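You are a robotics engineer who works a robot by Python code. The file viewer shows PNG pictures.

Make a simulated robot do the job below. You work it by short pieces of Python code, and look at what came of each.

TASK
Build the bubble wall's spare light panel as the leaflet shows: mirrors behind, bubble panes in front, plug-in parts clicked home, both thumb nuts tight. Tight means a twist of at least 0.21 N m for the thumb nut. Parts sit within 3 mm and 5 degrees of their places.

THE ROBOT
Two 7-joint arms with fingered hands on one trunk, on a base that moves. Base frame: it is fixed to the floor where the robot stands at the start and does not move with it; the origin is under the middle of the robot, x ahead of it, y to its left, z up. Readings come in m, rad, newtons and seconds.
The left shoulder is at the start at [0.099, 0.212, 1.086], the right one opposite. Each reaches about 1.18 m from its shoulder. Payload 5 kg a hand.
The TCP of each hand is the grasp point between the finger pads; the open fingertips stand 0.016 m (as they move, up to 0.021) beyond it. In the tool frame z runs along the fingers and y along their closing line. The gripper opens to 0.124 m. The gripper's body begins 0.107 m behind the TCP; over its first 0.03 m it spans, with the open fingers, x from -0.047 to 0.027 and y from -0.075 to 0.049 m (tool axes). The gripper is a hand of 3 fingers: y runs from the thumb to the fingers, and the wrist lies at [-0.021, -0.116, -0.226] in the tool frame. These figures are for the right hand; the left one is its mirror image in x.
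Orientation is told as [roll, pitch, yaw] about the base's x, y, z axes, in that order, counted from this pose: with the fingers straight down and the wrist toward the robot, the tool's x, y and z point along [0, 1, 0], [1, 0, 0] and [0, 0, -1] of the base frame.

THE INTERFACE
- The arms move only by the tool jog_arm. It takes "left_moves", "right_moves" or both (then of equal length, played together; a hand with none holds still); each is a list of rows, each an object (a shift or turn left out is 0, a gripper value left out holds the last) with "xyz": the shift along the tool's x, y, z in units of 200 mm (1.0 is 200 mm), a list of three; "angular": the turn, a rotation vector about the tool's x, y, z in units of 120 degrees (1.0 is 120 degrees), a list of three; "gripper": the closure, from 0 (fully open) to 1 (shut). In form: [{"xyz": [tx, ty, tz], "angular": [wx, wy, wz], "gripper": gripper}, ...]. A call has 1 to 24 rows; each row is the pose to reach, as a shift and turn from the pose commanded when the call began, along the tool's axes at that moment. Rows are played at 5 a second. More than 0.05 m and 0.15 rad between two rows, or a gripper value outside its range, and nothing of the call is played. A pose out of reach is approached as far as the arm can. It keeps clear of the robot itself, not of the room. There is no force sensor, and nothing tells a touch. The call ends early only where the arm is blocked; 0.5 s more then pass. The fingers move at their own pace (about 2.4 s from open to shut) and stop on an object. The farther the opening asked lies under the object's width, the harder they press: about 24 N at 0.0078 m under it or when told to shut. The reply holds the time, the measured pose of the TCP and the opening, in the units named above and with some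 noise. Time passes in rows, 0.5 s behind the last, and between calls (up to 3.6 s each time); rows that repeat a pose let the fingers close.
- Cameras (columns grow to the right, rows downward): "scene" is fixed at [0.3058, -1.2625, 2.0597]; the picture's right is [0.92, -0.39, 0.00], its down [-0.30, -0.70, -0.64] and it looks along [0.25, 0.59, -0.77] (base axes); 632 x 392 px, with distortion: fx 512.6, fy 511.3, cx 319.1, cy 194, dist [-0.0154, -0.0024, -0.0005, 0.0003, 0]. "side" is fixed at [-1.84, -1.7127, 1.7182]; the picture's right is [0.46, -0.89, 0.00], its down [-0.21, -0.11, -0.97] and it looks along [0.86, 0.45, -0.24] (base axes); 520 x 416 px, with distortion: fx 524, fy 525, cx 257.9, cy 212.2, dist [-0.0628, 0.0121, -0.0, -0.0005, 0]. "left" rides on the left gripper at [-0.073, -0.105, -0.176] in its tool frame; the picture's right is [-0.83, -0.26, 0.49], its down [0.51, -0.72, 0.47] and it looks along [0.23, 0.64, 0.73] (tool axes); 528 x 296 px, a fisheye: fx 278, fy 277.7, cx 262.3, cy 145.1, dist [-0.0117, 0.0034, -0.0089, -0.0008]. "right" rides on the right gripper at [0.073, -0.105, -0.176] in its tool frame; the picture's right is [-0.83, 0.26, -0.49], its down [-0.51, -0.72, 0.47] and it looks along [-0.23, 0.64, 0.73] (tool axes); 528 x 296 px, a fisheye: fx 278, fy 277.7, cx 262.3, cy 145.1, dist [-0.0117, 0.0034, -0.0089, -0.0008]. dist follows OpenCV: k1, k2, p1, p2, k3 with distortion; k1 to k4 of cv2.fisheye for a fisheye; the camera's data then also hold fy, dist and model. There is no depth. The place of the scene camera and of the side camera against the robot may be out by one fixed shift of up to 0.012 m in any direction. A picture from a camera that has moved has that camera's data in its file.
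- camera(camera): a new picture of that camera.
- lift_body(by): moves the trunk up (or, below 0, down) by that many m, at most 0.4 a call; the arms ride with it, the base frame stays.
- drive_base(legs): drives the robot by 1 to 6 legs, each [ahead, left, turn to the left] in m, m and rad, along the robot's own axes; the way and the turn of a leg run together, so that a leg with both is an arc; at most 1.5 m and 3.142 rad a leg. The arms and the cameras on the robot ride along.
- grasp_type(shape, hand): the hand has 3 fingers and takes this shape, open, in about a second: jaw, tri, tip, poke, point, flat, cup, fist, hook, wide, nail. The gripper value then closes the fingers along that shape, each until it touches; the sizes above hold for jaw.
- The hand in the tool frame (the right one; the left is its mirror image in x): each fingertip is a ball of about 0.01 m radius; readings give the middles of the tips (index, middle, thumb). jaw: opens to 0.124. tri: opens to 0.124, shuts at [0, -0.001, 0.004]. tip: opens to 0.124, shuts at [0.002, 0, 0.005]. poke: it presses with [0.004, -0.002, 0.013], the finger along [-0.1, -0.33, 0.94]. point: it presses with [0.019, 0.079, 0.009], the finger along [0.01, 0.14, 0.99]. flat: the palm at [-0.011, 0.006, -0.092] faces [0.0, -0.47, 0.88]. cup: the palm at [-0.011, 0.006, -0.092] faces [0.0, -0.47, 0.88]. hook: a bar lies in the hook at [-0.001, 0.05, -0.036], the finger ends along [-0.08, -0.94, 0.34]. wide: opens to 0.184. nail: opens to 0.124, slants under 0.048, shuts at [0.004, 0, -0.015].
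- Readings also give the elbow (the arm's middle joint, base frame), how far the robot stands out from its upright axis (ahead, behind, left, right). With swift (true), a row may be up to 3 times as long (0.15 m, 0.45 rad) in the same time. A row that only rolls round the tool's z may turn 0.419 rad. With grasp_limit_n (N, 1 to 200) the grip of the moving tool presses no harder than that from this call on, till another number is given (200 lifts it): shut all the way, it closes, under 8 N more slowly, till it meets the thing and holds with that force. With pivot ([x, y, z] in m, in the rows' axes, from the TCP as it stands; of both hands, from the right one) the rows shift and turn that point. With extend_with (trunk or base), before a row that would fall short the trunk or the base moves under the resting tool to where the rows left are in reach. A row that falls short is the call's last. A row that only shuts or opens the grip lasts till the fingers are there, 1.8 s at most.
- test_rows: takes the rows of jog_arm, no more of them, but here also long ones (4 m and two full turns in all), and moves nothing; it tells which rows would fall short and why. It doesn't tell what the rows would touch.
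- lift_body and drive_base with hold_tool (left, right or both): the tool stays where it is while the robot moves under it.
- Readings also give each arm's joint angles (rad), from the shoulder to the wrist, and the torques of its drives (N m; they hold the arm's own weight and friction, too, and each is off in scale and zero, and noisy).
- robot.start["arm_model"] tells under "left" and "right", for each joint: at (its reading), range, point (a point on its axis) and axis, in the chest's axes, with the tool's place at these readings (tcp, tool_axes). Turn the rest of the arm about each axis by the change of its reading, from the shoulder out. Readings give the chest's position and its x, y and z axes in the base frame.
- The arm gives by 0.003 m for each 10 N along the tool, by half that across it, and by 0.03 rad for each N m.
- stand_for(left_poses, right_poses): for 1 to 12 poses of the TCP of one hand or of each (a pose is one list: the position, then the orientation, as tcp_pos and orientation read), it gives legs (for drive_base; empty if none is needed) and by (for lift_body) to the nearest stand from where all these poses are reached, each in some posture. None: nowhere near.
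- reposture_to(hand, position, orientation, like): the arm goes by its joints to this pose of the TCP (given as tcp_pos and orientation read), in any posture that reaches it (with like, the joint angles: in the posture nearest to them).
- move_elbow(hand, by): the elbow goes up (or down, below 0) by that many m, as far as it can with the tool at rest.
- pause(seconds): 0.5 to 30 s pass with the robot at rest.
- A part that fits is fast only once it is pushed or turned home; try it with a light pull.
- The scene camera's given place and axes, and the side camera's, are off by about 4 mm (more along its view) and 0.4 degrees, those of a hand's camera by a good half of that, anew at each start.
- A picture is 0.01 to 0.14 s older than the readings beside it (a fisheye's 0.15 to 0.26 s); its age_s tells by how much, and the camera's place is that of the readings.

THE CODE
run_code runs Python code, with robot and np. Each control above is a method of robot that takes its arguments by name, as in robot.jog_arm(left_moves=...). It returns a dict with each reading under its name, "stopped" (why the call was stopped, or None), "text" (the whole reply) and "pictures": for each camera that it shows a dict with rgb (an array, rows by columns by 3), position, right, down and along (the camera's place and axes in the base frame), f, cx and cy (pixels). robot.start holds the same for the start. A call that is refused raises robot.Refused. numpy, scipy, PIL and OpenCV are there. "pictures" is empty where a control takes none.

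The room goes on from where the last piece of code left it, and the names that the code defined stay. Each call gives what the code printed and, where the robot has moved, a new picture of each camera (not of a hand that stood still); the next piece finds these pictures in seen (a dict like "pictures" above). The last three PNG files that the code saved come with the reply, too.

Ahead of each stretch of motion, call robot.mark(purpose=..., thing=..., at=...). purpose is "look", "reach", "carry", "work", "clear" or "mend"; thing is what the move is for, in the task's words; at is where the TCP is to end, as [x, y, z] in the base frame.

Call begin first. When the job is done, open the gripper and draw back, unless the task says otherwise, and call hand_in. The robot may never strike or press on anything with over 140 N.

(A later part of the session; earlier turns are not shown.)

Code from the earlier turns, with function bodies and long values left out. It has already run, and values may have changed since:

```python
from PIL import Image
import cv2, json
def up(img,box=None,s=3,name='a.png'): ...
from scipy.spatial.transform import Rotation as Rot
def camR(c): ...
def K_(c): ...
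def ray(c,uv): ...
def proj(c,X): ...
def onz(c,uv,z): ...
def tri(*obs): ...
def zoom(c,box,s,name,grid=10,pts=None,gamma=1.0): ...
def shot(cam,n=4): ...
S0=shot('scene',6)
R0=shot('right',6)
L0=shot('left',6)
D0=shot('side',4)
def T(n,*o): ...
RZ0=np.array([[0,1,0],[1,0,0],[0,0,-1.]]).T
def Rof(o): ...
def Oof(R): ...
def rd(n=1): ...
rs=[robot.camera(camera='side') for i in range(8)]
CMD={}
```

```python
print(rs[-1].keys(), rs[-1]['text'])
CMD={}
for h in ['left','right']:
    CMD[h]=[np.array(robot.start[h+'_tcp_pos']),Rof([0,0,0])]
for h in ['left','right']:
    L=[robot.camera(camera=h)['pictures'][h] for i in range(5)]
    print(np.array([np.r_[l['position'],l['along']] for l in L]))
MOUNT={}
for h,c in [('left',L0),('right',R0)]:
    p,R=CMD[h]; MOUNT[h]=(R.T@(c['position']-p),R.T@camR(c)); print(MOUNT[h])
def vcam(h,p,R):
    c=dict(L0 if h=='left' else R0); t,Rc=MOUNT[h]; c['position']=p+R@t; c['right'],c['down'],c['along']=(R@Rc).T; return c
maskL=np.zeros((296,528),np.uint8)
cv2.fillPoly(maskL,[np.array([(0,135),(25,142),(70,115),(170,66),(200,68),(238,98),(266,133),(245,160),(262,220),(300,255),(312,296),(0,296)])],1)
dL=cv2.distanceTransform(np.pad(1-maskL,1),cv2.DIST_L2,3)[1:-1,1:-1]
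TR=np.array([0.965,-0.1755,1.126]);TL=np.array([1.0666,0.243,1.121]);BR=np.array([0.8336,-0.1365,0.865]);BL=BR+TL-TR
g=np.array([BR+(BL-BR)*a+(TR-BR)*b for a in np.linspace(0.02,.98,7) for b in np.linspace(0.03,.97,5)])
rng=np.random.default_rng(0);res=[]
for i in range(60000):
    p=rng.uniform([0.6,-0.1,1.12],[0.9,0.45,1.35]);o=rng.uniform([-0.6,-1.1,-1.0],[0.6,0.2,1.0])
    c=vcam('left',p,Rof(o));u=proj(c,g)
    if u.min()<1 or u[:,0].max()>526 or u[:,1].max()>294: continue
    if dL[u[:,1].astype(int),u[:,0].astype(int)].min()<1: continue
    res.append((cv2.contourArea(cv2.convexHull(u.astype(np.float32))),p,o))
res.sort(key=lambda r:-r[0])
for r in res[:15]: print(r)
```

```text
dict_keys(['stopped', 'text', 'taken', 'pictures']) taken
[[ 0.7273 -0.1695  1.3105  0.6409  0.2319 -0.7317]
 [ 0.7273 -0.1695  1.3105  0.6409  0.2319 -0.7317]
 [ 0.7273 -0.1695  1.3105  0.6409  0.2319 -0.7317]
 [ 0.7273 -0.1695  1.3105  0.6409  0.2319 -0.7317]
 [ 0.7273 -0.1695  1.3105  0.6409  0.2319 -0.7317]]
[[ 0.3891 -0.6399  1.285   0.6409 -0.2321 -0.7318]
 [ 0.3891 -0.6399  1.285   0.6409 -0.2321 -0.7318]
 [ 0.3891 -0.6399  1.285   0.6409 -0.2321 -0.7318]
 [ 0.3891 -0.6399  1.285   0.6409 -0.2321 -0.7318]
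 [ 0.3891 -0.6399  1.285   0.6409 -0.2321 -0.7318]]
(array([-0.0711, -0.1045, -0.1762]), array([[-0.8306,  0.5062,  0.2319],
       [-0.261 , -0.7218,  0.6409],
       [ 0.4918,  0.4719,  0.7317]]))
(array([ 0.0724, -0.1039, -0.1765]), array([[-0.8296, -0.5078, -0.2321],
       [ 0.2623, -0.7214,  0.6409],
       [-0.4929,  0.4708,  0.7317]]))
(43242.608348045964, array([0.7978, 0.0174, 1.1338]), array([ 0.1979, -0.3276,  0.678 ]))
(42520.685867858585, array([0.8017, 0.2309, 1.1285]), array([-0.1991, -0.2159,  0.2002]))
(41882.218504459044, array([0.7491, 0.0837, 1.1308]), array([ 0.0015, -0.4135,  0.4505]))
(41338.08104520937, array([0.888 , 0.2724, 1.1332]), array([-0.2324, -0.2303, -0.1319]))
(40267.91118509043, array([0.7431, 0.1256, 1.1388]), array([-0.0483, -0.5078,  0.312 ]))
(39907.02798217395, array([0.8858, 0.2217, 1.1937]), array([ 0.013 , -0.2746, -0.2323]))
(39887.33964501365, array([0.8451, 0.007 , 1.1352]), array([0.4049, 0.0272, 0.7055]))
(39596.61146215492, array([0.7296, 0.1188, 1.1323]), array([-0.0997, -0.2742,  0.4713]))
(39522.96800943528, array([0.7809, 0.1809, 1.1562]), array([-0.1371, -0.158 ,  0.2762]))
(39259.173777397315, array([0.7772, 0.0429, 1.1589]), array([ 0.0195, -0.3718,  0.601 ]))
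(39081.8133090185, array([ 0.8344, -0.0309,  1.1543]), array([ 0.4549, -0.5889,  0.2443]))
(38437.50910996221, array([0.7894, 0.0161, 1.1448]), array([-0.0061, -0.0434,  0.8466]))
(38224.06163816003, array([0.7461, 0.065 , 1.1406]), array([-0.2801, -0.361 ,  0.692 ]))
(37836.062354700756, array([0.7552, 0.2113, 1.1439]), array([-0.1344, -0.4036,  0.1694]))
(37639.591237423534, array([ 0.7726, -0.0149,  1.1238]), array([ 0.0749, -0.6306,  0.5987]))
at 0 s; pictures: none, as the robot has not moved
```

```python
from scipy.spatial.transform import Slerp
LOG=[];LAST={}
def mkrows(h,poses,grips=None):
    p0,Rc=CMD[h];rows=[]
    for i,(p,R) in enumerate(poses):
        r={'xyz':[float(x) for x in Rc.T@(p-p0)/0.2],'angular':[float(x) for x in Rot.from_matrix(Rc.T@R).as_rotvec()/(2*np.pi/3)]}
        if grips is not None and grips[i] is not None: r['gripper']=float(np.clip(grips[i],0,1))
        rows.append(r)
    return rows
def path(h,wps,step=0.04,astep=0.12,n=None,ease=True,smooth=0.0,start=None):
    """wps: list of (p,R); returns sampled poses"""
    W=[tuple(start or CMD[h])]+[(np.array(p,float),R) for p,R in wps]
    d=[max(np.linalg.norm(b[0]-a[0])/step,Rot.from_matrix(a[1].T@b[1]).magnitude()/astep,1e-6) for a,b in zip(W,W[1:])]
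    s=np.r_[0,np.cumsum(d)];tot=s[-1]
    if n is None: n=max(1,int(np.ceil(tot+(1.0 if ease and tot>1.5 else 0))))
    v=np.ones(n)
    if ease and n>=3: v[0]=0.55;v[-1]=0.45
    t=np.cumsum(v)/v.sum()*tot; t=np.minimum(t,tot)
    sl=Slerp(s,Rot.from_matrix([w[1] for w in W]));Pp=np.array([w[0] for w in W])
    f=lambda tt:np.array([np.interp(tt,s,Pp[:,k]) for k in range(3)])
    out=[]
    for tt in t:
        w=min(smooth,tt,tot-tt)
        p=np.mean([f(tt+e) for e in np.linspace(-w,w,9)],0) if w>0 else f(tt)
        out.append((p,sl(tt).as_matrix()))
    return out
def report(r,hs):
    for h in hs:
        p=np.array(r[h+'_tcp_pos']);R=Rof(r[h+'_orientation'])
        print(h,'t',r['time'],'stop',r['stopped'],'pos',p,'err mm',np.round((p-CMD[h][0])*1e3,1),'rot err',np.round(Rot.from_matrix(R@CMD[h][1].T).as_rotvec(),3),'open',r[h+'_opening'])
        print('   q',r[h+'_joint angles'],'tq',r[h+'_joint torques'])
def play(h,poses,grips=None,quiet=False,**kw):
    global LAST
    if grips is not None and np.isscalar(grips): grips=[grips]*len(poses)
    r=robot.jog_arm(**{h+'_moves':mkrows(h,poses,grips)},**kw)
    CMD[h]=[poses[-1][0].copy(),poses[-1][1].copy()];LAST=r
    LOG.append(dict(h=h,cmd=[CMD[h][0].copy(),CMD[h][1].copy()],r=r))
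    if not quiet or r['stopped']: report(r,[h])
    if r['stopped']: print(r['text'])
    return r
def test(h,poses):
    r=robot.test_rows(**{h+'_moves':mkrows(h,poses)}); print(r['text']); return r
tp=np.array([0.79,0.20,1.145]);tR=Rof([-0.14,-0.2,0.25])
ps=path('left',[(tp,tR)],step=0.042)
print(len(ps)); r=test('left',ps)
print(proj(vcam('left',tp,tR),[TL,TR,BR,BL]))
```

```text
9
every row is in reach
left fingertips at the last pose, as now bent (base frame): [[0.859, 0.208, 1.156], [0.854, 0.232, 1.152], [0.721, 0.183, 1.129]]
[[252.1024  71.8269]
 [518.5141  25.4994]
 [515.6663 210.3778]
 [288.5771 226.4836]]
at 0 s; pictures: scene, side
```

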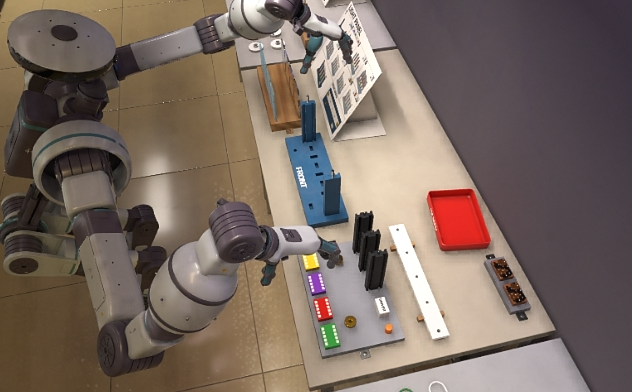

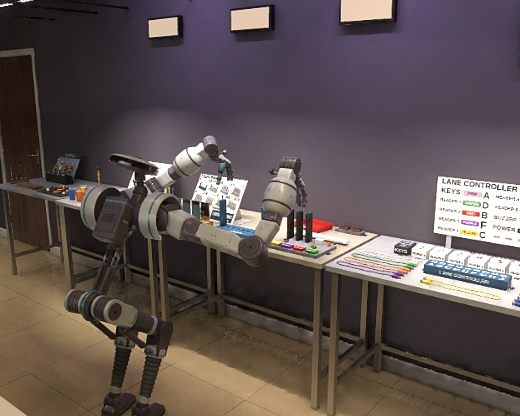

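```python
robot.mark(purpose='look',thing='leaflet',at=list(map(float,tp)))
r=play('left',ps)
L1=shot('left',8)
print(L1['position']-vcam('left',np.array(r['left_tcp_pos']),Rof(r['left_orientation']))['position'])
def rectify(c,O,U,V,W,H,name=None):
    a,b=np.meshgrid(np.linspace(0,1,W),np.linspace(0,1,H))
    X=O+a.reshape(-1,1)*U+b.reshape(-1,1)*V
    u=proj(c,X).astype(np.float32).reshape(H,W,2)
    o=cv2.remap(c['rgb'],u[...,0],u[...,1],cv2.INTER_LANCZOS4)
    if name: Image.fromarray(o).save(name)
    return o
U=TR-TL;V=BL-TL
rectify(L1,TL-0.05*U-0.05*V,1.1*U,1.1*V,1400,960,'a.png');
```

```text
left t 2.3 stop None pos [0.7915 0.2005 1.1444] err mm [ 1.5  0.5 -0.6] rot err [-0.001 -0.     0.002] open 0.1237
   q [2.189, 0.819, -0.969, 1.929, 0.97, -1.728, 1.15] tq [36.3, 4.48, 6.59, -5.54, -0.58, 2.22, 0.12]
[ 0.0011 -0.0001  0.0008]
at 2 s; pictures: scene, left, side, a.png
```

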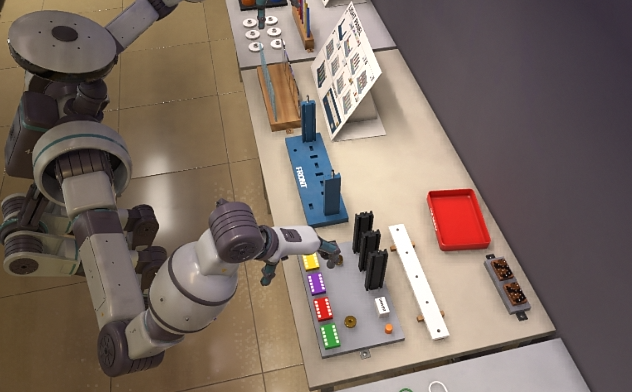

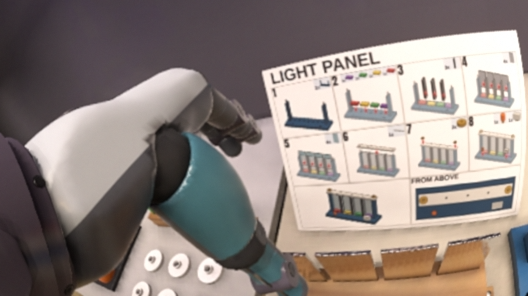

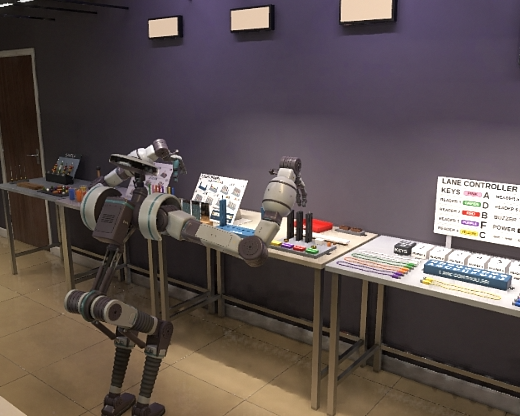

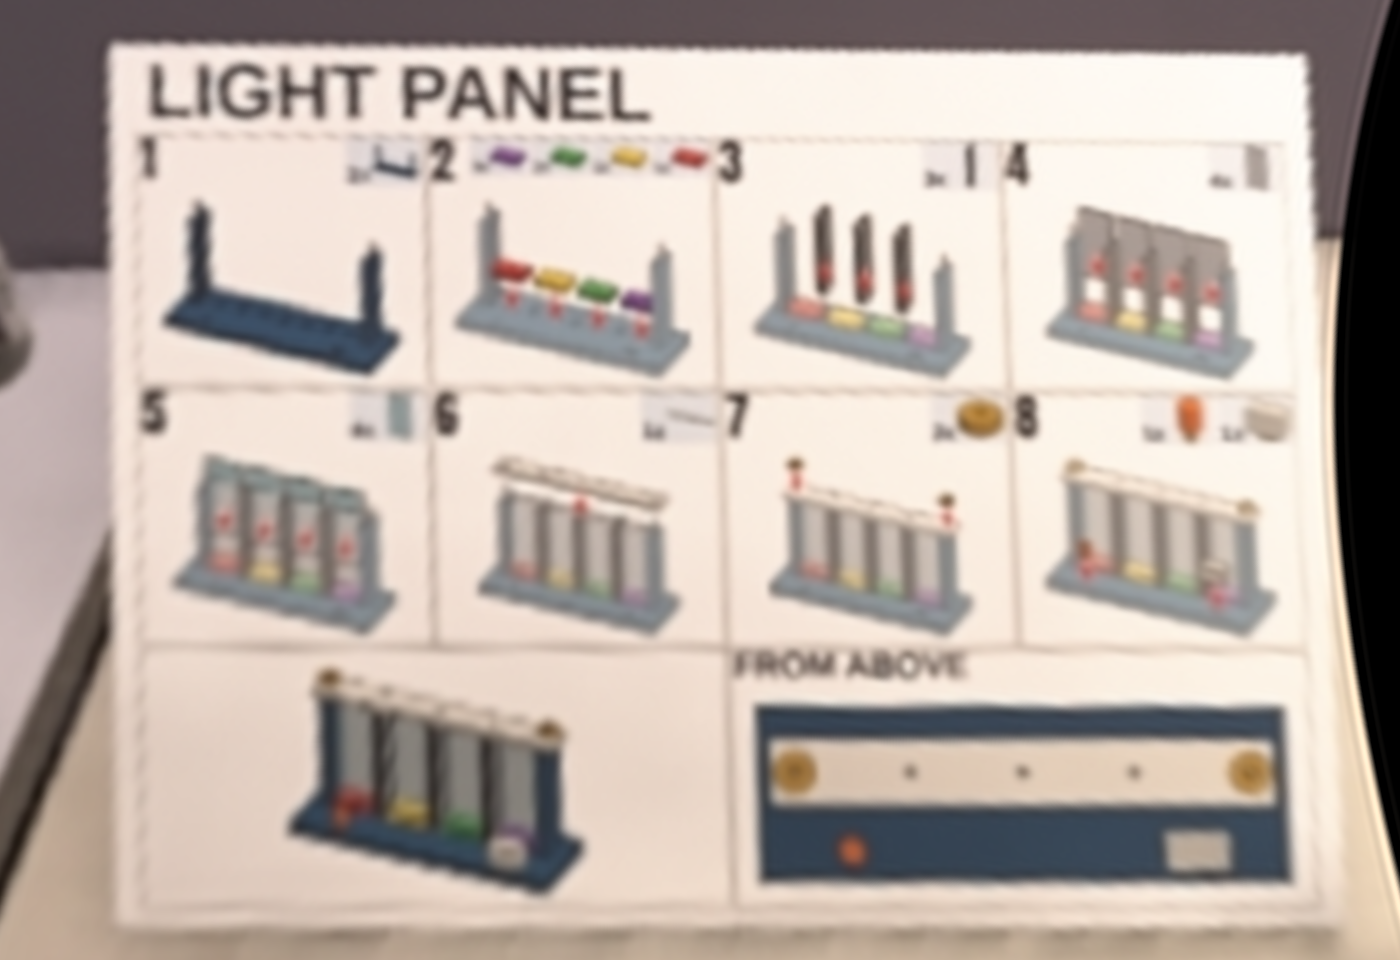

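```python
def Rz(a): return Rot.from_euler('z',a).as_matrix()
def ortho(c,O,psi,ur,vr,s=4000,name=None,grid=0.01,gamma=1.0,pts=None):
    """top view: picture up = local u (back), picture left = local v"""
    R=Rz(psi);W=int((vr[1]-vr[0])*s);H=int((ur[1]-ur[0])*s)
    v,u=np.meshgrid(vr[1]-np.arange(W)/s,ur[1]-np.arange(H)/s)
    X=np.array(O)+u.reshape(-1,1)*R[:,0]+v.reshape(-1,1)*R[:,1]
    m=proj(c,X).astype(np.float32).reshape(H,W,2)
    o=cv2.remap(c['rgb'],m[...,0],m[...,1],cv2.INTER_CUBIC)
    if gamma!=1: o=(255*(o/255.)**gamma).astype(np.uint8)
    if grid:
        for k in range(int(np.ceil(vr[0]/grid)),int(vr[1]/grid)+1):
            x=int(round((vr[1]-k*grid)*s));cv2.line(o,(x,0),(x,6),(255,255,0),1)
            if k%2==0: cv2.putText(o,'%d'%round(k*grid*1000),(x-12,18),0,0.36,(255,255,0),1,cv2.LINE_AA)
        for k in range(int(np.ceil(ur[0]/grid)),int(ur[1]/grid)+1):
            y=int(round((ur[1]-k*grid)*s));cv2.line(o,(0,y),(6,y),(255,255,0),1)
            if k%2==0: cv2.putText(o,'%d'%round(k*grid*1000),(8,y+4),0,0.36,(255,255,0),1,cv2.LINE_AA)
    if pts is not None:
        for (uu,vv) in pts: cv2.drawMarker(o,(int(round((vr[1]-vv)*s)),int(round((ur[1]-uu)*s))),(0,255,0),cv2.MARKER_CROSS,9,1)
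    if name: Image.fromarray(o).save(name)
    return o
def save(name,*imgs,ax=0):
    if ax==0:
        W=max(i.shape[1] for i in imgs);imgs=[np.pad(i,((0,4),(0,W-i.shape[1]),(0,0))) for i in imgs]
    else:
        H=max(i.shape[0] for i in imgs);imgs=[np.pad(i,((0,H-i.shape[0]),(0,4),(0,0))) for i in imgs]
    Image.fromarray(np.concatenate(imgs,ax)).save(name)
S1=shot('scene',8)
O=[0.726,-0.283,0.881]
save('a.png',*[ortho(c,O,-0.178,(-0.095,0.06),(-0.2,0.2),3000) for c in [S1,R0,L0]])
O=[0.62,-0.69,0.893]
save('b.png',*[ortho(c,O,-0.178,(-0.12,0.12),(-0.2,0.2),3000) for c in [S1,R0]])
zoom(L1,(270,200,528,296),5.5,'c.png',10)
```

```text
at 2 s; pictures: a.png, b.png, c.png
```

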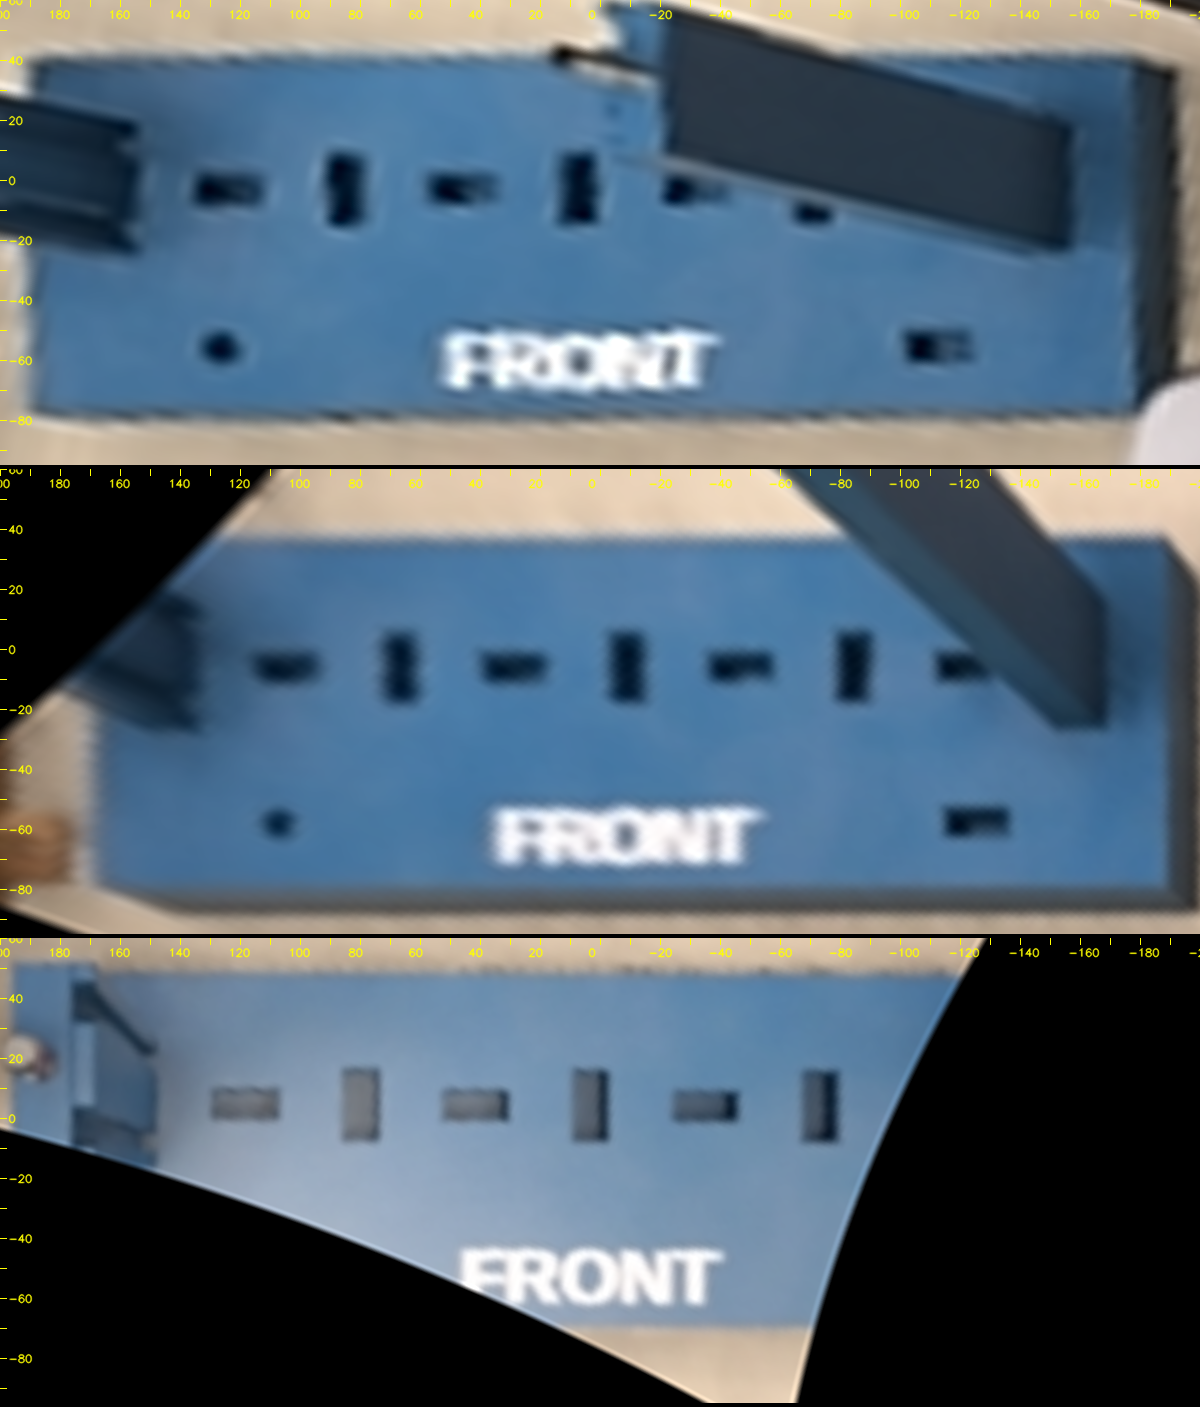

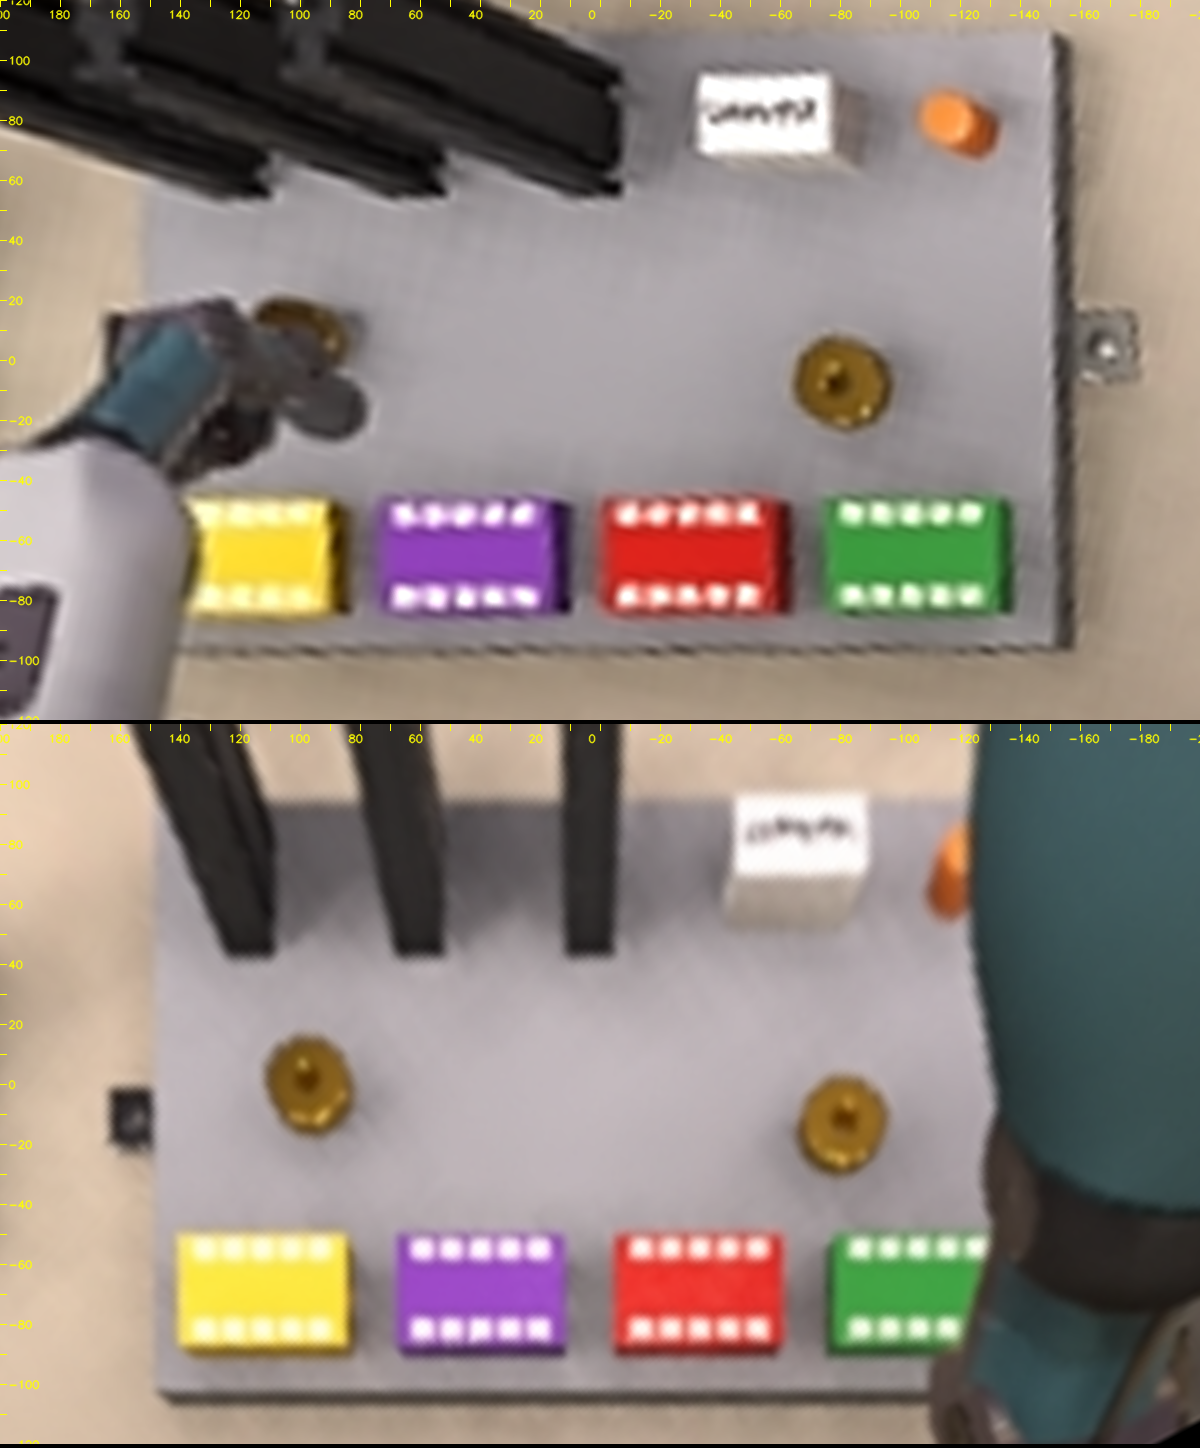

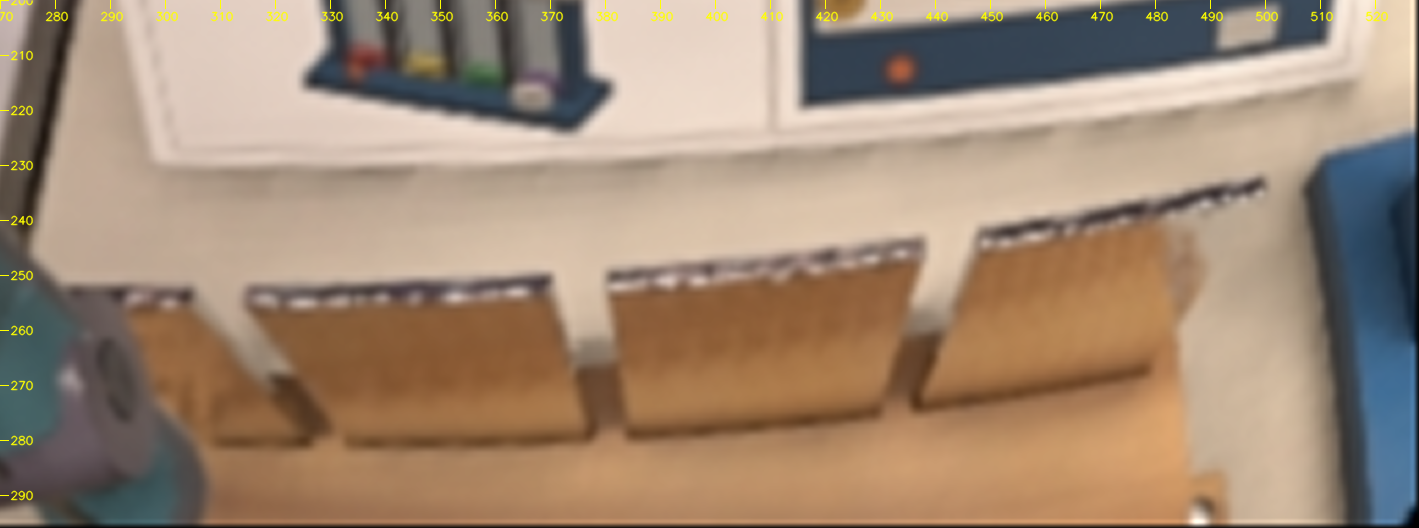

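```python
PSI=-0.178
tp=np.array([0.574,-0.568,0.965]);tR=Rof([0,0,PSI])
ps=path('right',[(tp,tR)],step=0.035)
print(len(ps))
robot.mark(purpose='reach',thing='yellow light board',at=[0.574,-0.568,0.895])
r=play('right',ps,0.53)
print(r['right_fingertips'],r['chest position'],r['robot x, y, heading'])
R1=shot('right',6);S2=shot('scene',8)
zoom(R1,(0,0,400,296),3.4,'a.png',20)
```

```text
8
right t 4.4 stop None pos [ 0.5729 -0.5713  0.9663] err mm [-1.1 -3.3  1.3] rot err [ 0.003 -0.003 -0.002] open 0.0571
   q [0.44, 1.237, 0.709, 2.112, 1.201, -1.59, 0.454] tq [15.82, 23.52, 13.53, 3.79, -0.73, 1.19, -0.17]
[[0.0075, 0.0383, 0.0051], [-0.0149, 0.0375, 0.0056], [-0.0001, -0.0405, 0.0031]] [0.0828, -0.0002, 1.0943] [-0.0012, 0.0012, -0.0]
at 4 s; pictures: scene, right, side, a.png
```

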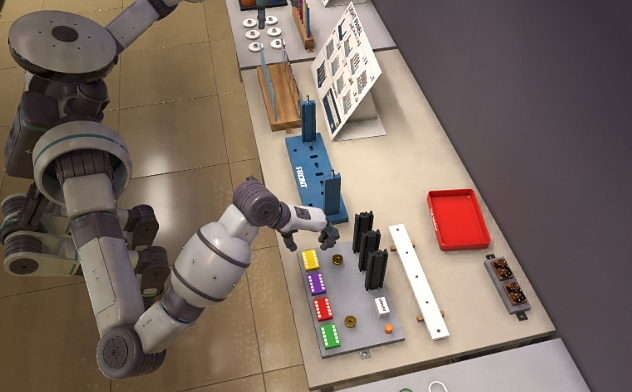

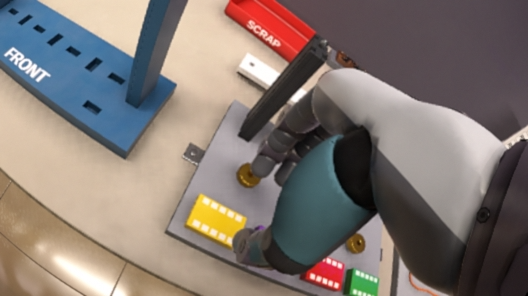

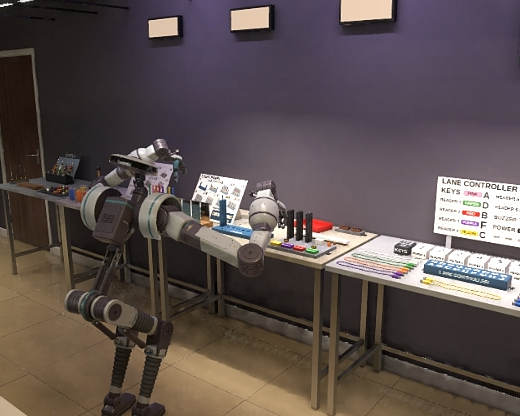

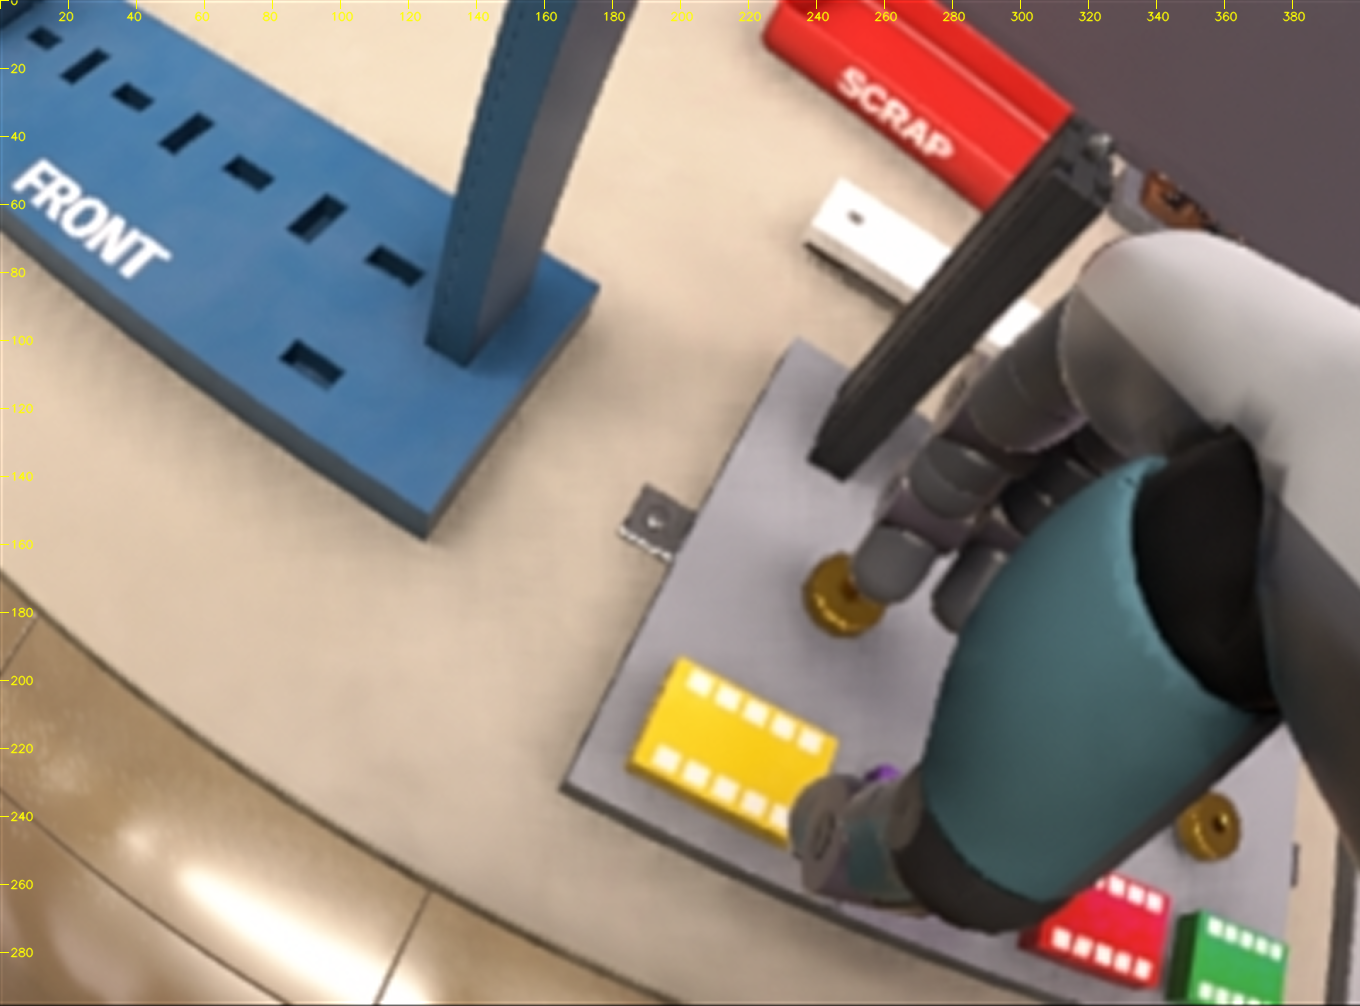

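```python
for h,c,rr in [('left',L1,LOG[0]['r']),('right',R1,LOG[1]['r'])]:
    p=np.array(rr[h+'_tcp_pos']);R=Rof(rr[h+'_orientation'])
    print(R.T@(c['position']-p), Rot.from_matrix(R.T@camR(c)@MOUNT[h][1].T).as_rotvec(), rr['pictures'].get(h,{}).get('position'),c['position'])
print(LOG[1]['r']['text'])
print(shot('left',1)['position'],L1['position'])
from scipy.ndimage import map_coordinates, gaussian_filter1d
PAR={};PRI={}
def par(n,v,s=None):
    PAR[n]=float(v);PRI[n]=(float(v),s)
for g,(sp,sr) in dict(scene=(0.006,0.006),side=(0.006,0.006),left=(0.002,0.004),right=(0.002,0.004)).items():
    for k in range(3): par(f'{g}.p{k}',0,sp);par(f'{g}.r{k}',0,sr)
VIEW={}
def addview(n,c,g,sp=0.0008,sr=0.0008):
    c=dict(c);c['g']=g;c['name']=n;c['img']=c['rgb'].astype(np.float32);VIEW[n]=c
    if g in('left','right'):
        for k in range(3): par(f'{n}.p{k}',0,sp);par(f'{n}.r{k}',0,sr)
def cc(n,Q=None):
    Q=Q or PAR;c=VIEW[n];g=c['g'];o={k:c[k] for k in('f','fy','cx','cy','dist','model','rgb')}
    R=camR(c);dp=np.array([Q[f'{g}.p{k}'] for k in range(3)]);dr=np.array([Q[f'{g}.r{k}'] for k in range(3)])
    p=c['position']+R@dp;R=R@cv2.Rodrigues(dr)[0]
    if g in('left','right'):
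        p=p+np.array([Q[f'{n}.p{k}'] for k in range(3)]);R=cv2.Rodrigues(np.array([Q[f'{n}.r{k}'] for k in range(3)]))[0]@R
    o['position']=p;o['right'],o['down'],o['along']=R.T
    return o
def rz(a):
    c,s=np.cos(a),np.sin(a);return np.array([[c,-s,0],[s,c,0],[0,0,1.]])
def frame(n,x,y,z,psi,s=0.05):
    par(n+'.x',x,s);par(n+'.y',y,s);par(n+'.z',z,s);par(n+'.psi',psi,0.2)
def W(Q,n,*uvw):
    return np.array([Q[n+'.x'],Q[n+'.y'],Q[n+'.z']])+np.array(uvw if len(uvw)==3 and np.isscalar(uvw[0]) else uvw[0],float)@rz(Q[n+'.psi']).T
def Loc(n,X): return (np.array(X)-W(PAR,n,0,0,0))@rz(PAR[n+'.psi'])
OBS=[]   # dict(view,fn(Q)->Nx3,uv Nx2,nrm Nx2 or None,sig,tag)
def addpt(view,fn,uv,sig=0.4,tag=''):
    OBS.append(dict(view=view,fn=fn,uv=np.array(uv,float).reshape(-1,2),nrm=None,sig=sig,tag=tag))
class Rec(dict):
    def __init__(s,d): s.d=d;s.used=set()
    def __getitem__(s,k): s.used.add(k);return s.d[k]
    def __bool__(s): return True
def ores(o,Q,c=None):
    c=c or cc(o['view'],Q);d=proj(c,np.reshape(o['fn'](Q),(-1,3)))-o['uv']
    if o['nrm'] is None: return d.ravel()/o['sig']
    return (d*o['nrm']).sum(1)/o['sig']
COV={}
def solve(obs=None,free=None,it=6,verbose=True):
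    obs=OBS if obs is None else obs;dep=[]
    for o in obs:
        q=Rec(PAR);ores(o,q);dep.append(sorted(k for k in q.used if PRI[k][1] and (free is None or free(k))))
    names=sorted(set().union(*dep));ix={k:i for i,k in enumerate(names)};n=len(names)
    for _ in range(it):
        H=np.zeros((n,n));b=np.zeros(n);cams={};pert={}
        for o,dp in zip(obs,dep):
            if not dp: continue
            v=o['view']
            if v not in cams: cams[v]=cc(v)
            r0=ores(o,PAR,cams[v]);J=np.zeros((len(r0),len(dp)))
            for j,k in enumerate(dp):
                old=PAR[k];PAR[k]=old+1e-6;pre=k.split('.')[0]
                if pre in(v,VIEW[v]['g']):
                    if (v,k) not in pert: pert[v,k]=cc(v)
                    c=pert[v,k]
                else: c=cams[v]
                J[:,j]=(ores(o,PAR,c)-r0)/1e-6;PAR[k]=old
            w=1/(1+(r0*o['sig']/o.get('rob',0.8))**2)
            I=[ix[k] for k in dp];H[np.ix_(I,I)]+=J.T@(J*w[:,None]);b[I]+=J.T@(w*r0)
        for k in names:
            m,s=PRI[k];H[ix[k],ix[k]]+=1/s**2;b[ix[k]]+=(PAR[k]-m)/s**2
        d=np.linalg.solve(H,-b)
        for k in names: PAR[k]+=d[ix[k]]
    C=np.linalg.inv(H)
    for k in names: COV[k]=np.sqrt(C[ix[k],ix[k]])
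    if verbose:
        st={}
        for o in obs: st.setdefault(o['view'],[]).append(ores(o,PAR)*o['sig'])
        print({v:(len(np.concatenate(x)),round(float(np.median(np.abs(np.concatenate(x)))*1.48),2)) for v,x in st.items()})
def show(*pre):
    for p_ in pre: print('  '.join(f"{k}={PAR[k]*1e3:.1f}({COV.get(k,0)*1e3:.1f})" for k in PAR if k.startswith(p_)))
for n,c,g in [('S2',S2,'scene'),('R0',R0,'right'),('R1',R1,'right'),('L0',L0,'left'),('L1',L1,'left'),('D0',D0,'side')]: addview(n,c,g)
frame('B',0.726,-0.283,0.881,PSI);par('b.pitch',0.076,0.003)
def sock(k): return lambda Q:W(Q,'B',0,k*Q['b.pitch']/2,0)
par('b.cu',-0.053,0.005);par('b.cv',-0.116,0.005);par('b.kv',0.12,0.005)
pk={'S2':{3:(310.8,147.8),2:(313.4,156),1:(316.2,164.8),0:(319,173.6)},'R0':{3:(40.3,11.1),2:(47.5,18.4),1:(55.3,26),0:(64,34.5),-1:(73.5,43.4),-2:(84,53)},
 'L0':{3:(404,274.5),2:(428.5,266),1:(452.3,256.4),0:(474.8,246.3),-1:(496.2,235.7),-2:(515.6,224.8)},'R1':{3:(13,11.3),2:(25,19.7),1:(39,28.6),0:(55,39.4),-1:(73,51),-2:(93.4,64.2),-3:(116.2,78.4)}}
for v,d in pk.items():
    for k,uv in d.items(): addpt(v,sock(k),uv,0.4,'init')
for v,uv in dict(S2=(310.5,206),R0=(75.3,78.2),R1=(91.5,107.3)).items(): addpt(v,lambda Q:W(Q,'B',Q['b.cu'],Q['b.cv'],0),uv,0.4,'init')
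for v,uv in dict(S2=(294.6,149.8),R0=(21.7,20.8)).items(): addpt(v,lambda Q:W(Q,'B',Q['b.cu'],Q['b.kv'],0),uv,0.4,'init')
def freept(n,X,obs,sig=0.5,tag='free'):
    for k in range(3): par(f'{n}.{k}',X[k],0.05)
    for v,uv in obs.items(): addpt(v,lambda Q,n=n:np.array([Q[f'{n}.{k}'] for k in range(3)]),uv,sig,tag)
def FP(n): return np.array([PAR[f'{n}.{k}'] for k in range(3)])
freept('nut2',[0.5966,-0.767,0.893],dict(S2=(349.8,320.5),R0=(242,206.7),R1=(358,242)),0.8)
freept('pin1',[0.71,-0.58,1.04],dict(R0=(204.5,43.5),R1=(323.5,42)),1.5)
freept('trayFL',[0.55,-0.53,0.88],dict(R0=(97,155.5),R1=(165,230.5)))
freept('bar1',[0.8,-0.53,0.88],dict(S2=(397,229.2),R1=(251.5,64)))
freept('yBL',[0.6,-0.55,0.89],dict(R0=(122,136.5),R1=(200,193.3)))
freept('yBR',[0.6,-0.55,0.89],dict(R0=(147.7,158.7),R1=(246.5,217.5)))
freept('bBR',[0.73,-0.47,0.88],dict(S2=(347.7,217),R0=(132.4,72),R1=(176.3,84.3)))
freept('bFR',[0.62,-0.45,0.88],dict(R0=(87.5,105.3),R1=(125.5,151.3)))
freept('lTR',TR,dict(S2=(381.7,72),L0=(297.3,62.6),D0=(247.7,179.7),L1=(517.5,29.5)),0.8)
freept('lTL',TL,dict(S2=(351.2,0.5),D0=(201,172.5),L1=(261.5,69.5)),0.8)
solve(it=12)
show('scene','right','left','B.','b.','R0','R1','L0','L1')
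for n in ['nut2','pin1','trayFL','bar1','yBL','yBR','bBR','bFR','lTR','lTL']: print(n,FP(n))
```

```text
[-0.0716 -0.1033 -0.1767] [-0.0021  0.001   0.0004] None [0.6693 0.1215 1.3052]
[ 0.0742 -0.1053 -0.1754] [0.0007 0.0001 0.0016] None [ 0.4821 -0.4799  1.1417]
time: 4.4
left_tcp_pos: [0.7912, 0.1997, 1.1454]
left_orientation: [-0.138, -0.2, 0.25]
left_opening: 0.1237
left_shape: jaw
left_fingertips: [[-0.0092, 0.0711, 0.0039], [0.0164, 0.0714, 0.0057], [0.0002, -0.0714, 0.0025]]
left_joint angles: [2.19, 0.817, -0.969, 1.929, 0.97, -1.73, 1.15]
left_joint torques: [36.97, 5.97, 6.72, -5.81, -0.49, 2.38, -0.03]
left_elbow: [0.4491, 0.5408, 1.098]
right_tcp_pos: [0.5729, -0.5713, 0.9663]
right_orientation: [0.003, -0.002, -0.18]
right_opening: 0.0571
right_shape: jaw
right_fingertips: [[0.0075, 0.0383, 0.0051], [-0.0149, 0.0375, 0.0056], [-0.0001, -0.0405, 0.0031]]
right_joint angles: [0.44, 1.237, 0.709, 2.112, 1.201, -1.59, 0.454]
right_joint torques: [15.82, 23.52, 13.53, 3.79, -0.73, 1.19, -0.17]
right_elbow: [0.1025, -0.6692, 0.9442]
right joints allow a turn about the tool's z of: [2.443, -3.491]
trunk travel left (down, up): [-0.275, 0.288]
robot x, y, heading: [-0.0012, 0.0012, -0.0]
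stands out: [0.876, 0.298, 0.634, 0.755]
chest position: [0.0828, -0.0002, 1.0943]
chest axes: [[0.8062, 0.0, -0.5917], [0.0001, 1.0, 0.0002], [0.5917, -0.0002, 0.8062]]
[0.6682 0.1205 1.3041] [0.6693 0.1215 1.3052]
{'S2': (22, 0.14), 'R0': (30, 0.29), 'L0': (14, 0.1), 'R1': (32, 0.19), 'D0': (4, 0.3), 'L1': (4, 0.16)}
scene.p0=-0.3(4.8)  scene.r0=-3.3(3.0)  scene.p1=2.9(4.8)  scene.r1=4.0(3.2)  scene.p2=0.6(5.0)  scene.r2=2.1(3.8)
right.p0=0.1(1.7)  right.r0=2.0(3.1)  right.p1=-1.2(1.7)  right.r1=0.1(2.9)  right.p2=-0.5(1.7)  right.r2=1.3(2.6)
left.p0=0.3(1.8)  left.r0=-3.2(3.5)  left.p1=1.0(1.7)  left.r1=-0.2(3.4)  left.p2=-0.3(1.7)  left.r2=-0.3(2.9)
B.x=728.8(2.0)  B.y=-281.7(1.8)  B.z=873.5(2.6)  B.psi=-180.9(3.3)
b.pitch=77.7(0.4)  b.cu=-53.5(0.5)  b.cv=-119.4(0.7)  b.kv=119.2(1.4)
R0.p0=-0.1(0.7)  R0.r0=0.3(0.8)  R0.p1=-0.1(0.7)  R0.r1=-0.1(0.8)  R0.p2=0.0(0.7)  R0.r2=-0.9(0.7)
R1.p0=0.2(0.7)  R1.r0=-0.3(0.8)  R1.p1=0.2(0.7)  R1.r1=0.0(0.8)  R1.p2=0.2(0.7)  R1.r2=0.9(0.8)
L0.p0=-0.1(0.8)  L0.r0=0.0(0.8)  L0.p1=-0.0(0.8)  L0.r1=0.0(0.8)  L0.p2=0.1(0.7)  L0.r2=0.1(0.8)
L1.p0=-0.0(0.8)  L1.r0=-0.0(0.8)  L1.p1=0.0(0.8)  L1.r1=0.1(0.8)  L1.p2=-0.2(0.8)  L1.r2=0.0(0.8)
nut2 [ 0.6017 -0.7703  0.8809]
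pin1 [ 0.7229 -0.5816  1.0334]
trayFL [ 0.5589 -0.5154  0.8581]
bar1 [ 0.8483 -0.5655  0.8748]
yBL [ 0.6035 -0.538   0.8799]
yBR [ 0.5937 -0.5948  0.8799]
bBR [ 0.7381 -0.4704  0.8741]
bFR [ 0.6227 -0.448   0.8703]
lTR [ 0.9748 -0.1785  1.1145]
lTL [1.0713 0.2298 1.1159]
at 4 s; pictures: none, as the robot has not moved
```

```python
EDG=[]
def mask(view,*polys):
    c=VIEW[view];m=c.setdefault('mask',np.zeros(c['rgb'].shape[:2],np.uint8))
    for p in polys: cv2.fillPoly(m,[np.array(p,np.int32)],1)
def edge(view,seg,tag='',t0=0.15,t1=0.85,sr=1.8,sig=0.35,ming=4,nmax=10,pol=0):
    EDG.append(dict(view=view,seg=seg,tag=tag,t0=t0,t1=t1,sr=sr,sig=sig,ming=ming,nmax=nmax,pol=pol))
def meas(e):
    c=cc(e['view']);V=VIEW[e['view']];img=V['img'];H,Wd=img.shape[:2]
    if 'seg' in e:
        cur=lambda Q,t,s=e['seg']:(lambda AB:AB[0]+np.outer(t,AB[1]-AB[0]))(np.array(s(Q)))
    else: cur=e['cur']
    tt=np.linspace(e['t0'],e['t1'],40);u=proj(c,cur(PAR,tt))
    front=(cur(PAR,tt)-c['position'])@c['along']>0.01
    ok=(u[:,0]>3)&(u[:,0]<Wd-4)&(u[:,1]>3)&(u[:,1]<H-4)&front
    if 'mask' in V: ok[ok]&=V['mask'][u[ok,1].round().astype(int),u[ok,0].round().astype(int)]==0
    if ok.sum()<4: return None
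    Lpx=np.linalg.norm(np.diff(u,axis=0),axis=1)[ok[1:]].sum();n=int(np.clip(Lpx/2,1,e['nmax']))
    t=tt[ok][((np.arange(n)+.5)/n*ok.sum()).astype(int)]
    u=proj(c,cur(PAR,t));d=proj(c,cur(PAR,t+1e-3))-u;d/=np.linalg.norm(d,axis=1)[:,None];N=np.c_[-d[:,1],d[:,0]]
    s=np.arange(-e['sr']-2,e['sr']+2.001,0.1);keep=[];uv=[]
    wd=min(1.5,Lpx/n/2)
    for i in range(n):
        pr=0
        for a in np.linspace(-wd,wd,5):
            q=u[i]+np.outer(s,N[i])+a*d[i]
            pr=pr+np.stack([map_coordinates(img[...,k],[q[:,1],q[:,0]],order=1,mode='nearest') for k in range(3)],1)/5
        gr=gaussian_filter1d(pr,5,axis=0,order=1,mode='nearest')*10
        g=np.linalg.norm(gr,axis=1)/np.sqrt(3) if not e['pol'] else e['pol']*gr.mean(1)
        j=20+np.argmax(g[20:-20])
        if j in(20,len(s)-21) or g[j]<e['ming']: continue
        lo=j;hi=j
        while lo>0 and g[lo-1]>0.6*g[j] and g[lo-1]<=g[lo]: lo-=1
        while hi<len(s)-1 and g[hi+1]>0.6*g[j] and g[hi+1]<=g[hi]: hi+=1
        w=g[lo:hi+1]-0.6*g[j];keep.append(i);uv.append(u[i]+N[i]*(s[lo:hi+1]@w/w.sum()))
    if not keep: return None
    tk=t[keep]
    return dict(view=e['view'],fn=lambda Q:cur(Q,tk),uv=np.array(uv),nrm=N[keep],sig=e['sig']*np.sqrt(max(1,len(keep)/3)),tag=e['tag'],rob=0.5)
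def fit(rounds=2,sel=None,free=None,it=3,pts=True):
    global EOBS
    for k in range(rounds):
        EOBS=[o for o in (meas(e) for e in EDG if sel is None or sel(e)) if o]
        solve([o for o in OBS if pts and (sel is None or sel(o))]+EOBS,free,it,verbose=k==rounds-1)
def overlay(view,box,s,name=None,gamma=1.0,extra=None):
    c=cc(view);o=zoom(VIEW[view],box,s,None,20,gamma=gamma)
    f=lambda u:(int(round((u[0]-box[0])*s*16)),int(round((u[1]-box[1])*s*16)))
    for ob in OBS+EOBS:
        if ob['view']!=view: continue
        for a,b in zip(ob['uv'],proj(c,np.reshape(ob['fn'](PAR),(-1,3)))):
            cv2.circle(o,f(a),24,(255,0,255),-1,cv2.LINE_AA,4);cv2.circle(o,f(b),20,(0,255,0),-1,cv2.LINE_AA,4)
    if extra is not None:
        for A,B in extra:
            u=proj(c,np.linspace(A,B,8))
            for a,b in zip(u,u[1:]): cv2.line(o,f(a),f(b),(0,255,255),1,cv2.LINE_AA,4)
    if name: Image.fromarray(o).save(name)
    return o
def rect(view,fr,fn,tag,sides='FBLR',**kw):
    # fn(Q)->(u0,u1,v0,v1,w)
    for sd in sides:
        def seg(Q,sd=sd):
            u0,u1,v0,v1,w=fn(Q)
            return W(Q,fr,dict(F=[(u0,v0,w),(u0,v1,w)],B=[(u1,v0,w),(u1,v1,w)],L=[(u0,v1,w),(u1,v1,w)],R=[(u0,v0,w),(u1,v0,w)])[sd])
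        edge(view,seg,tag,**kw)
for k,v in {'b.su':0.0052,'b.sv':0.0112,'b.pu':0.0122,'b.pv':0.0062,'b.f':-0.076,'b.b':0.043,'b.l':0.184,'b.eu':0.021,'b.ei':0.152,'b.eo':0.167,'b.eh':0.16,'b.t':0.015}.items(): par(k,v,0.004)
def base_edges(view,socks=range(-3,4),outline='FBLR',ctrl=True):
    for k in socks:
        a,b=('b.su','b.sv') if k%2 else ('b.pu','b.pv')
        rect(view,'B',lambda Q,k=k,a=a,b=b:(-Q[a],Q[a],k*Q['b.pitch']/2-Q[b],k*Q['b.pitch']/2+Q[b],0),'sock',t0=0.25,t1=0.75,sr=1.3,nmax=4)
    if ctrl: rect(view,'B',lambda Q:(Q['b.cu']-Q['b.su'],Q['b.cu']+Q['b.su'],Q['b.cv']-Q['b.sv'],Q['b.cv']+Q['b.sv'],0),'sock',t0=0.25,t1=0.75,sr=1.3,nmax=4)
    rect(view,'B',lambda Q:(Q['b.f'],Q['b.b'],-Q['b.l'],Q['b.l'],0),'outline',outline,t0=0.03,t1=0.97,nmax=14,sig=0.5)
mask('R0',[(264,100),(315,65),(528,65),(528,296),(215,296),(255,220)],[(95,85),(102,0),(138,0),(120,85)],[(22,12),(22,0),(42,0),(35,8)])
mask('R1',[(246,160),(312,65),(528,65),(528,296),(300,280),(228,265),(228,228),(268,215),(270,185)],[(123,104),(146,0),(191,0),(158,90),(138,110)])
mask('S2',[(321,170),(343,168),(341,216),(322,217)],[(299,100),(317,100),(317,142),(299,143)],[(250,200),(327,206),(340,240),(325,252),(280,252)])
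mask('L0',[(340,255),(368,255),(390,270),(390,296),(340,296)])
base_edges('R0',outline='BR');base_edges('R1',outline='BR');base_edges('L0',range(-2,4),'FB',False);base_edges('S2',range(0,4),'FBL',False)
for v in['R0','R1']:
    rect(v,'B',lambda Q:(Q['b.f'],Q['b.b'],-Q['b.l'],Q['b.l'],-Q['b.t']),'outline','FR',t0=0.03,t1=0.97,sig=0.5,sr=2.5)
    rect(v,'B',lambda Q:(Q['b.f'],Q['b.b'],-Q['b.l'],Q['b.l'],0),'outline','F',t0=0.03,t1=0.97,sig=0.5,sr=1.5)
for o in OBS:
    if o['tag']=='init': o['sig']=0.8
OBS[:]=[o for o in OBS if not (o['tag']=='free' and np.allclose(o['uv'],[[87.5,105.3]]) or np.allclose(o['uv'],[[125.5,151.3]]))]
frame('T',0.632,-0.685,0.864,PSI)
par('lb.u',0.0195,0.003);par('lb.v',0.029,0.003);par('lb.z',0.880,0.01);par('lb.h',0.012,0.005)
ycen=(FP('yBL')+FP('yBR'))/2-0.0195*rz(PSI)[:,0]
par('lb.pitch',0.0745,0.003);frame('Y',ycen[0],ycen[1],0.880,PSI)
for v,ks in dict(R0=[0,1,2,3],R1=[0,2,3],S2=[0,1,2,3]).items():
    for k in ks:
        rect(v,'Y',lambda Q,k=k:(-Q['lb.u'],Q['lb.u'],-k*Q['lb.pitch']-Q['lb.v'],-k*Q['lb.pitch']+Q['lb.v'],0),'trayboard',{'R0':'B'+('L' if k<2 else 'R'),'R1':'B'+('LR' if k==0 else 'R'),'S2':'FBL'}[v],sr=2)
fit(3)
show('scene','right','left','B.','b.','Y.','lb.')
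overlay('R1',(0,0,400,296),3.4,'a.png');overlay('R0',(0,0,280,270),4,'b.png');overlay('S2',(275,125,365,355),5,'c.png');
```

```text
{'S2': (132, 0.18), 'R0': (180, 0.21), 'L0': (91, 0.33), 'R1': (169, 0.14), 'D0': (4, 0.31), 'L1': (4, 0.09)}
scene.p0=0.9(4.4)  scene.r0=-2.1(2.8)  scene.p1=4.1(4.5)  scene.r1=3.7(3.0)  scene.p2=-0.7(4.4)  scene.r2=1.9(3.3)
right.p0=0.0(1.6)  right.r0=3.7(2.9)  right.p1=-1.4(1.7)  right.r1=1.7(2.3)  right.p2=-0.8(1.6)  right.r2=0.9(2.0)
left.p0=0.4(1.7)  left.r0=-2.7(3.4)  left.p1=1.0(1.7)  left.r1=0.2(3.1)  left.p2=0.0(1.6)  left.r2=-0.4(2.6)
B.x=729.2(1.8)  B.y=-281.7(1.7)  B.z=874.3(2.3)  B.psi=-180.0(2.6)
b.pitch=77.6(0.3)  b.cu=-53.4(0.3)  b.cv=-119.4(0.6)  b.kv=119.4(2.2)  b.su=5.1(0.1)  b.sv=11.0(0.1)  b.pu=12.2(0.2)  b.pv=6.0(0.1)  b.f=-75.5(0.4)  b.b=44.9(0.4)  b.l=184.4(0.8)  b.eu=21.0(0.0)  b.ei=152.0(0.0)  b.eo=167.0(0.0)  b.eh=160.0(0.0)  b.t=20.6(0.8)
Y.x=581.9(1.8)  Y.y=-563.4(1.6)  Y.z=880.5(2.2)  Y.psi=-179.8(2.9)
lb.u=17.1(0.2)  lb.v=29.2(0.4)  lb.z=880.0(0.0)  lb.h=12.0(0.0)  lb.pitch=75.2(0.4)
at 4 s; pictures: a.png, b.png, c.png
```

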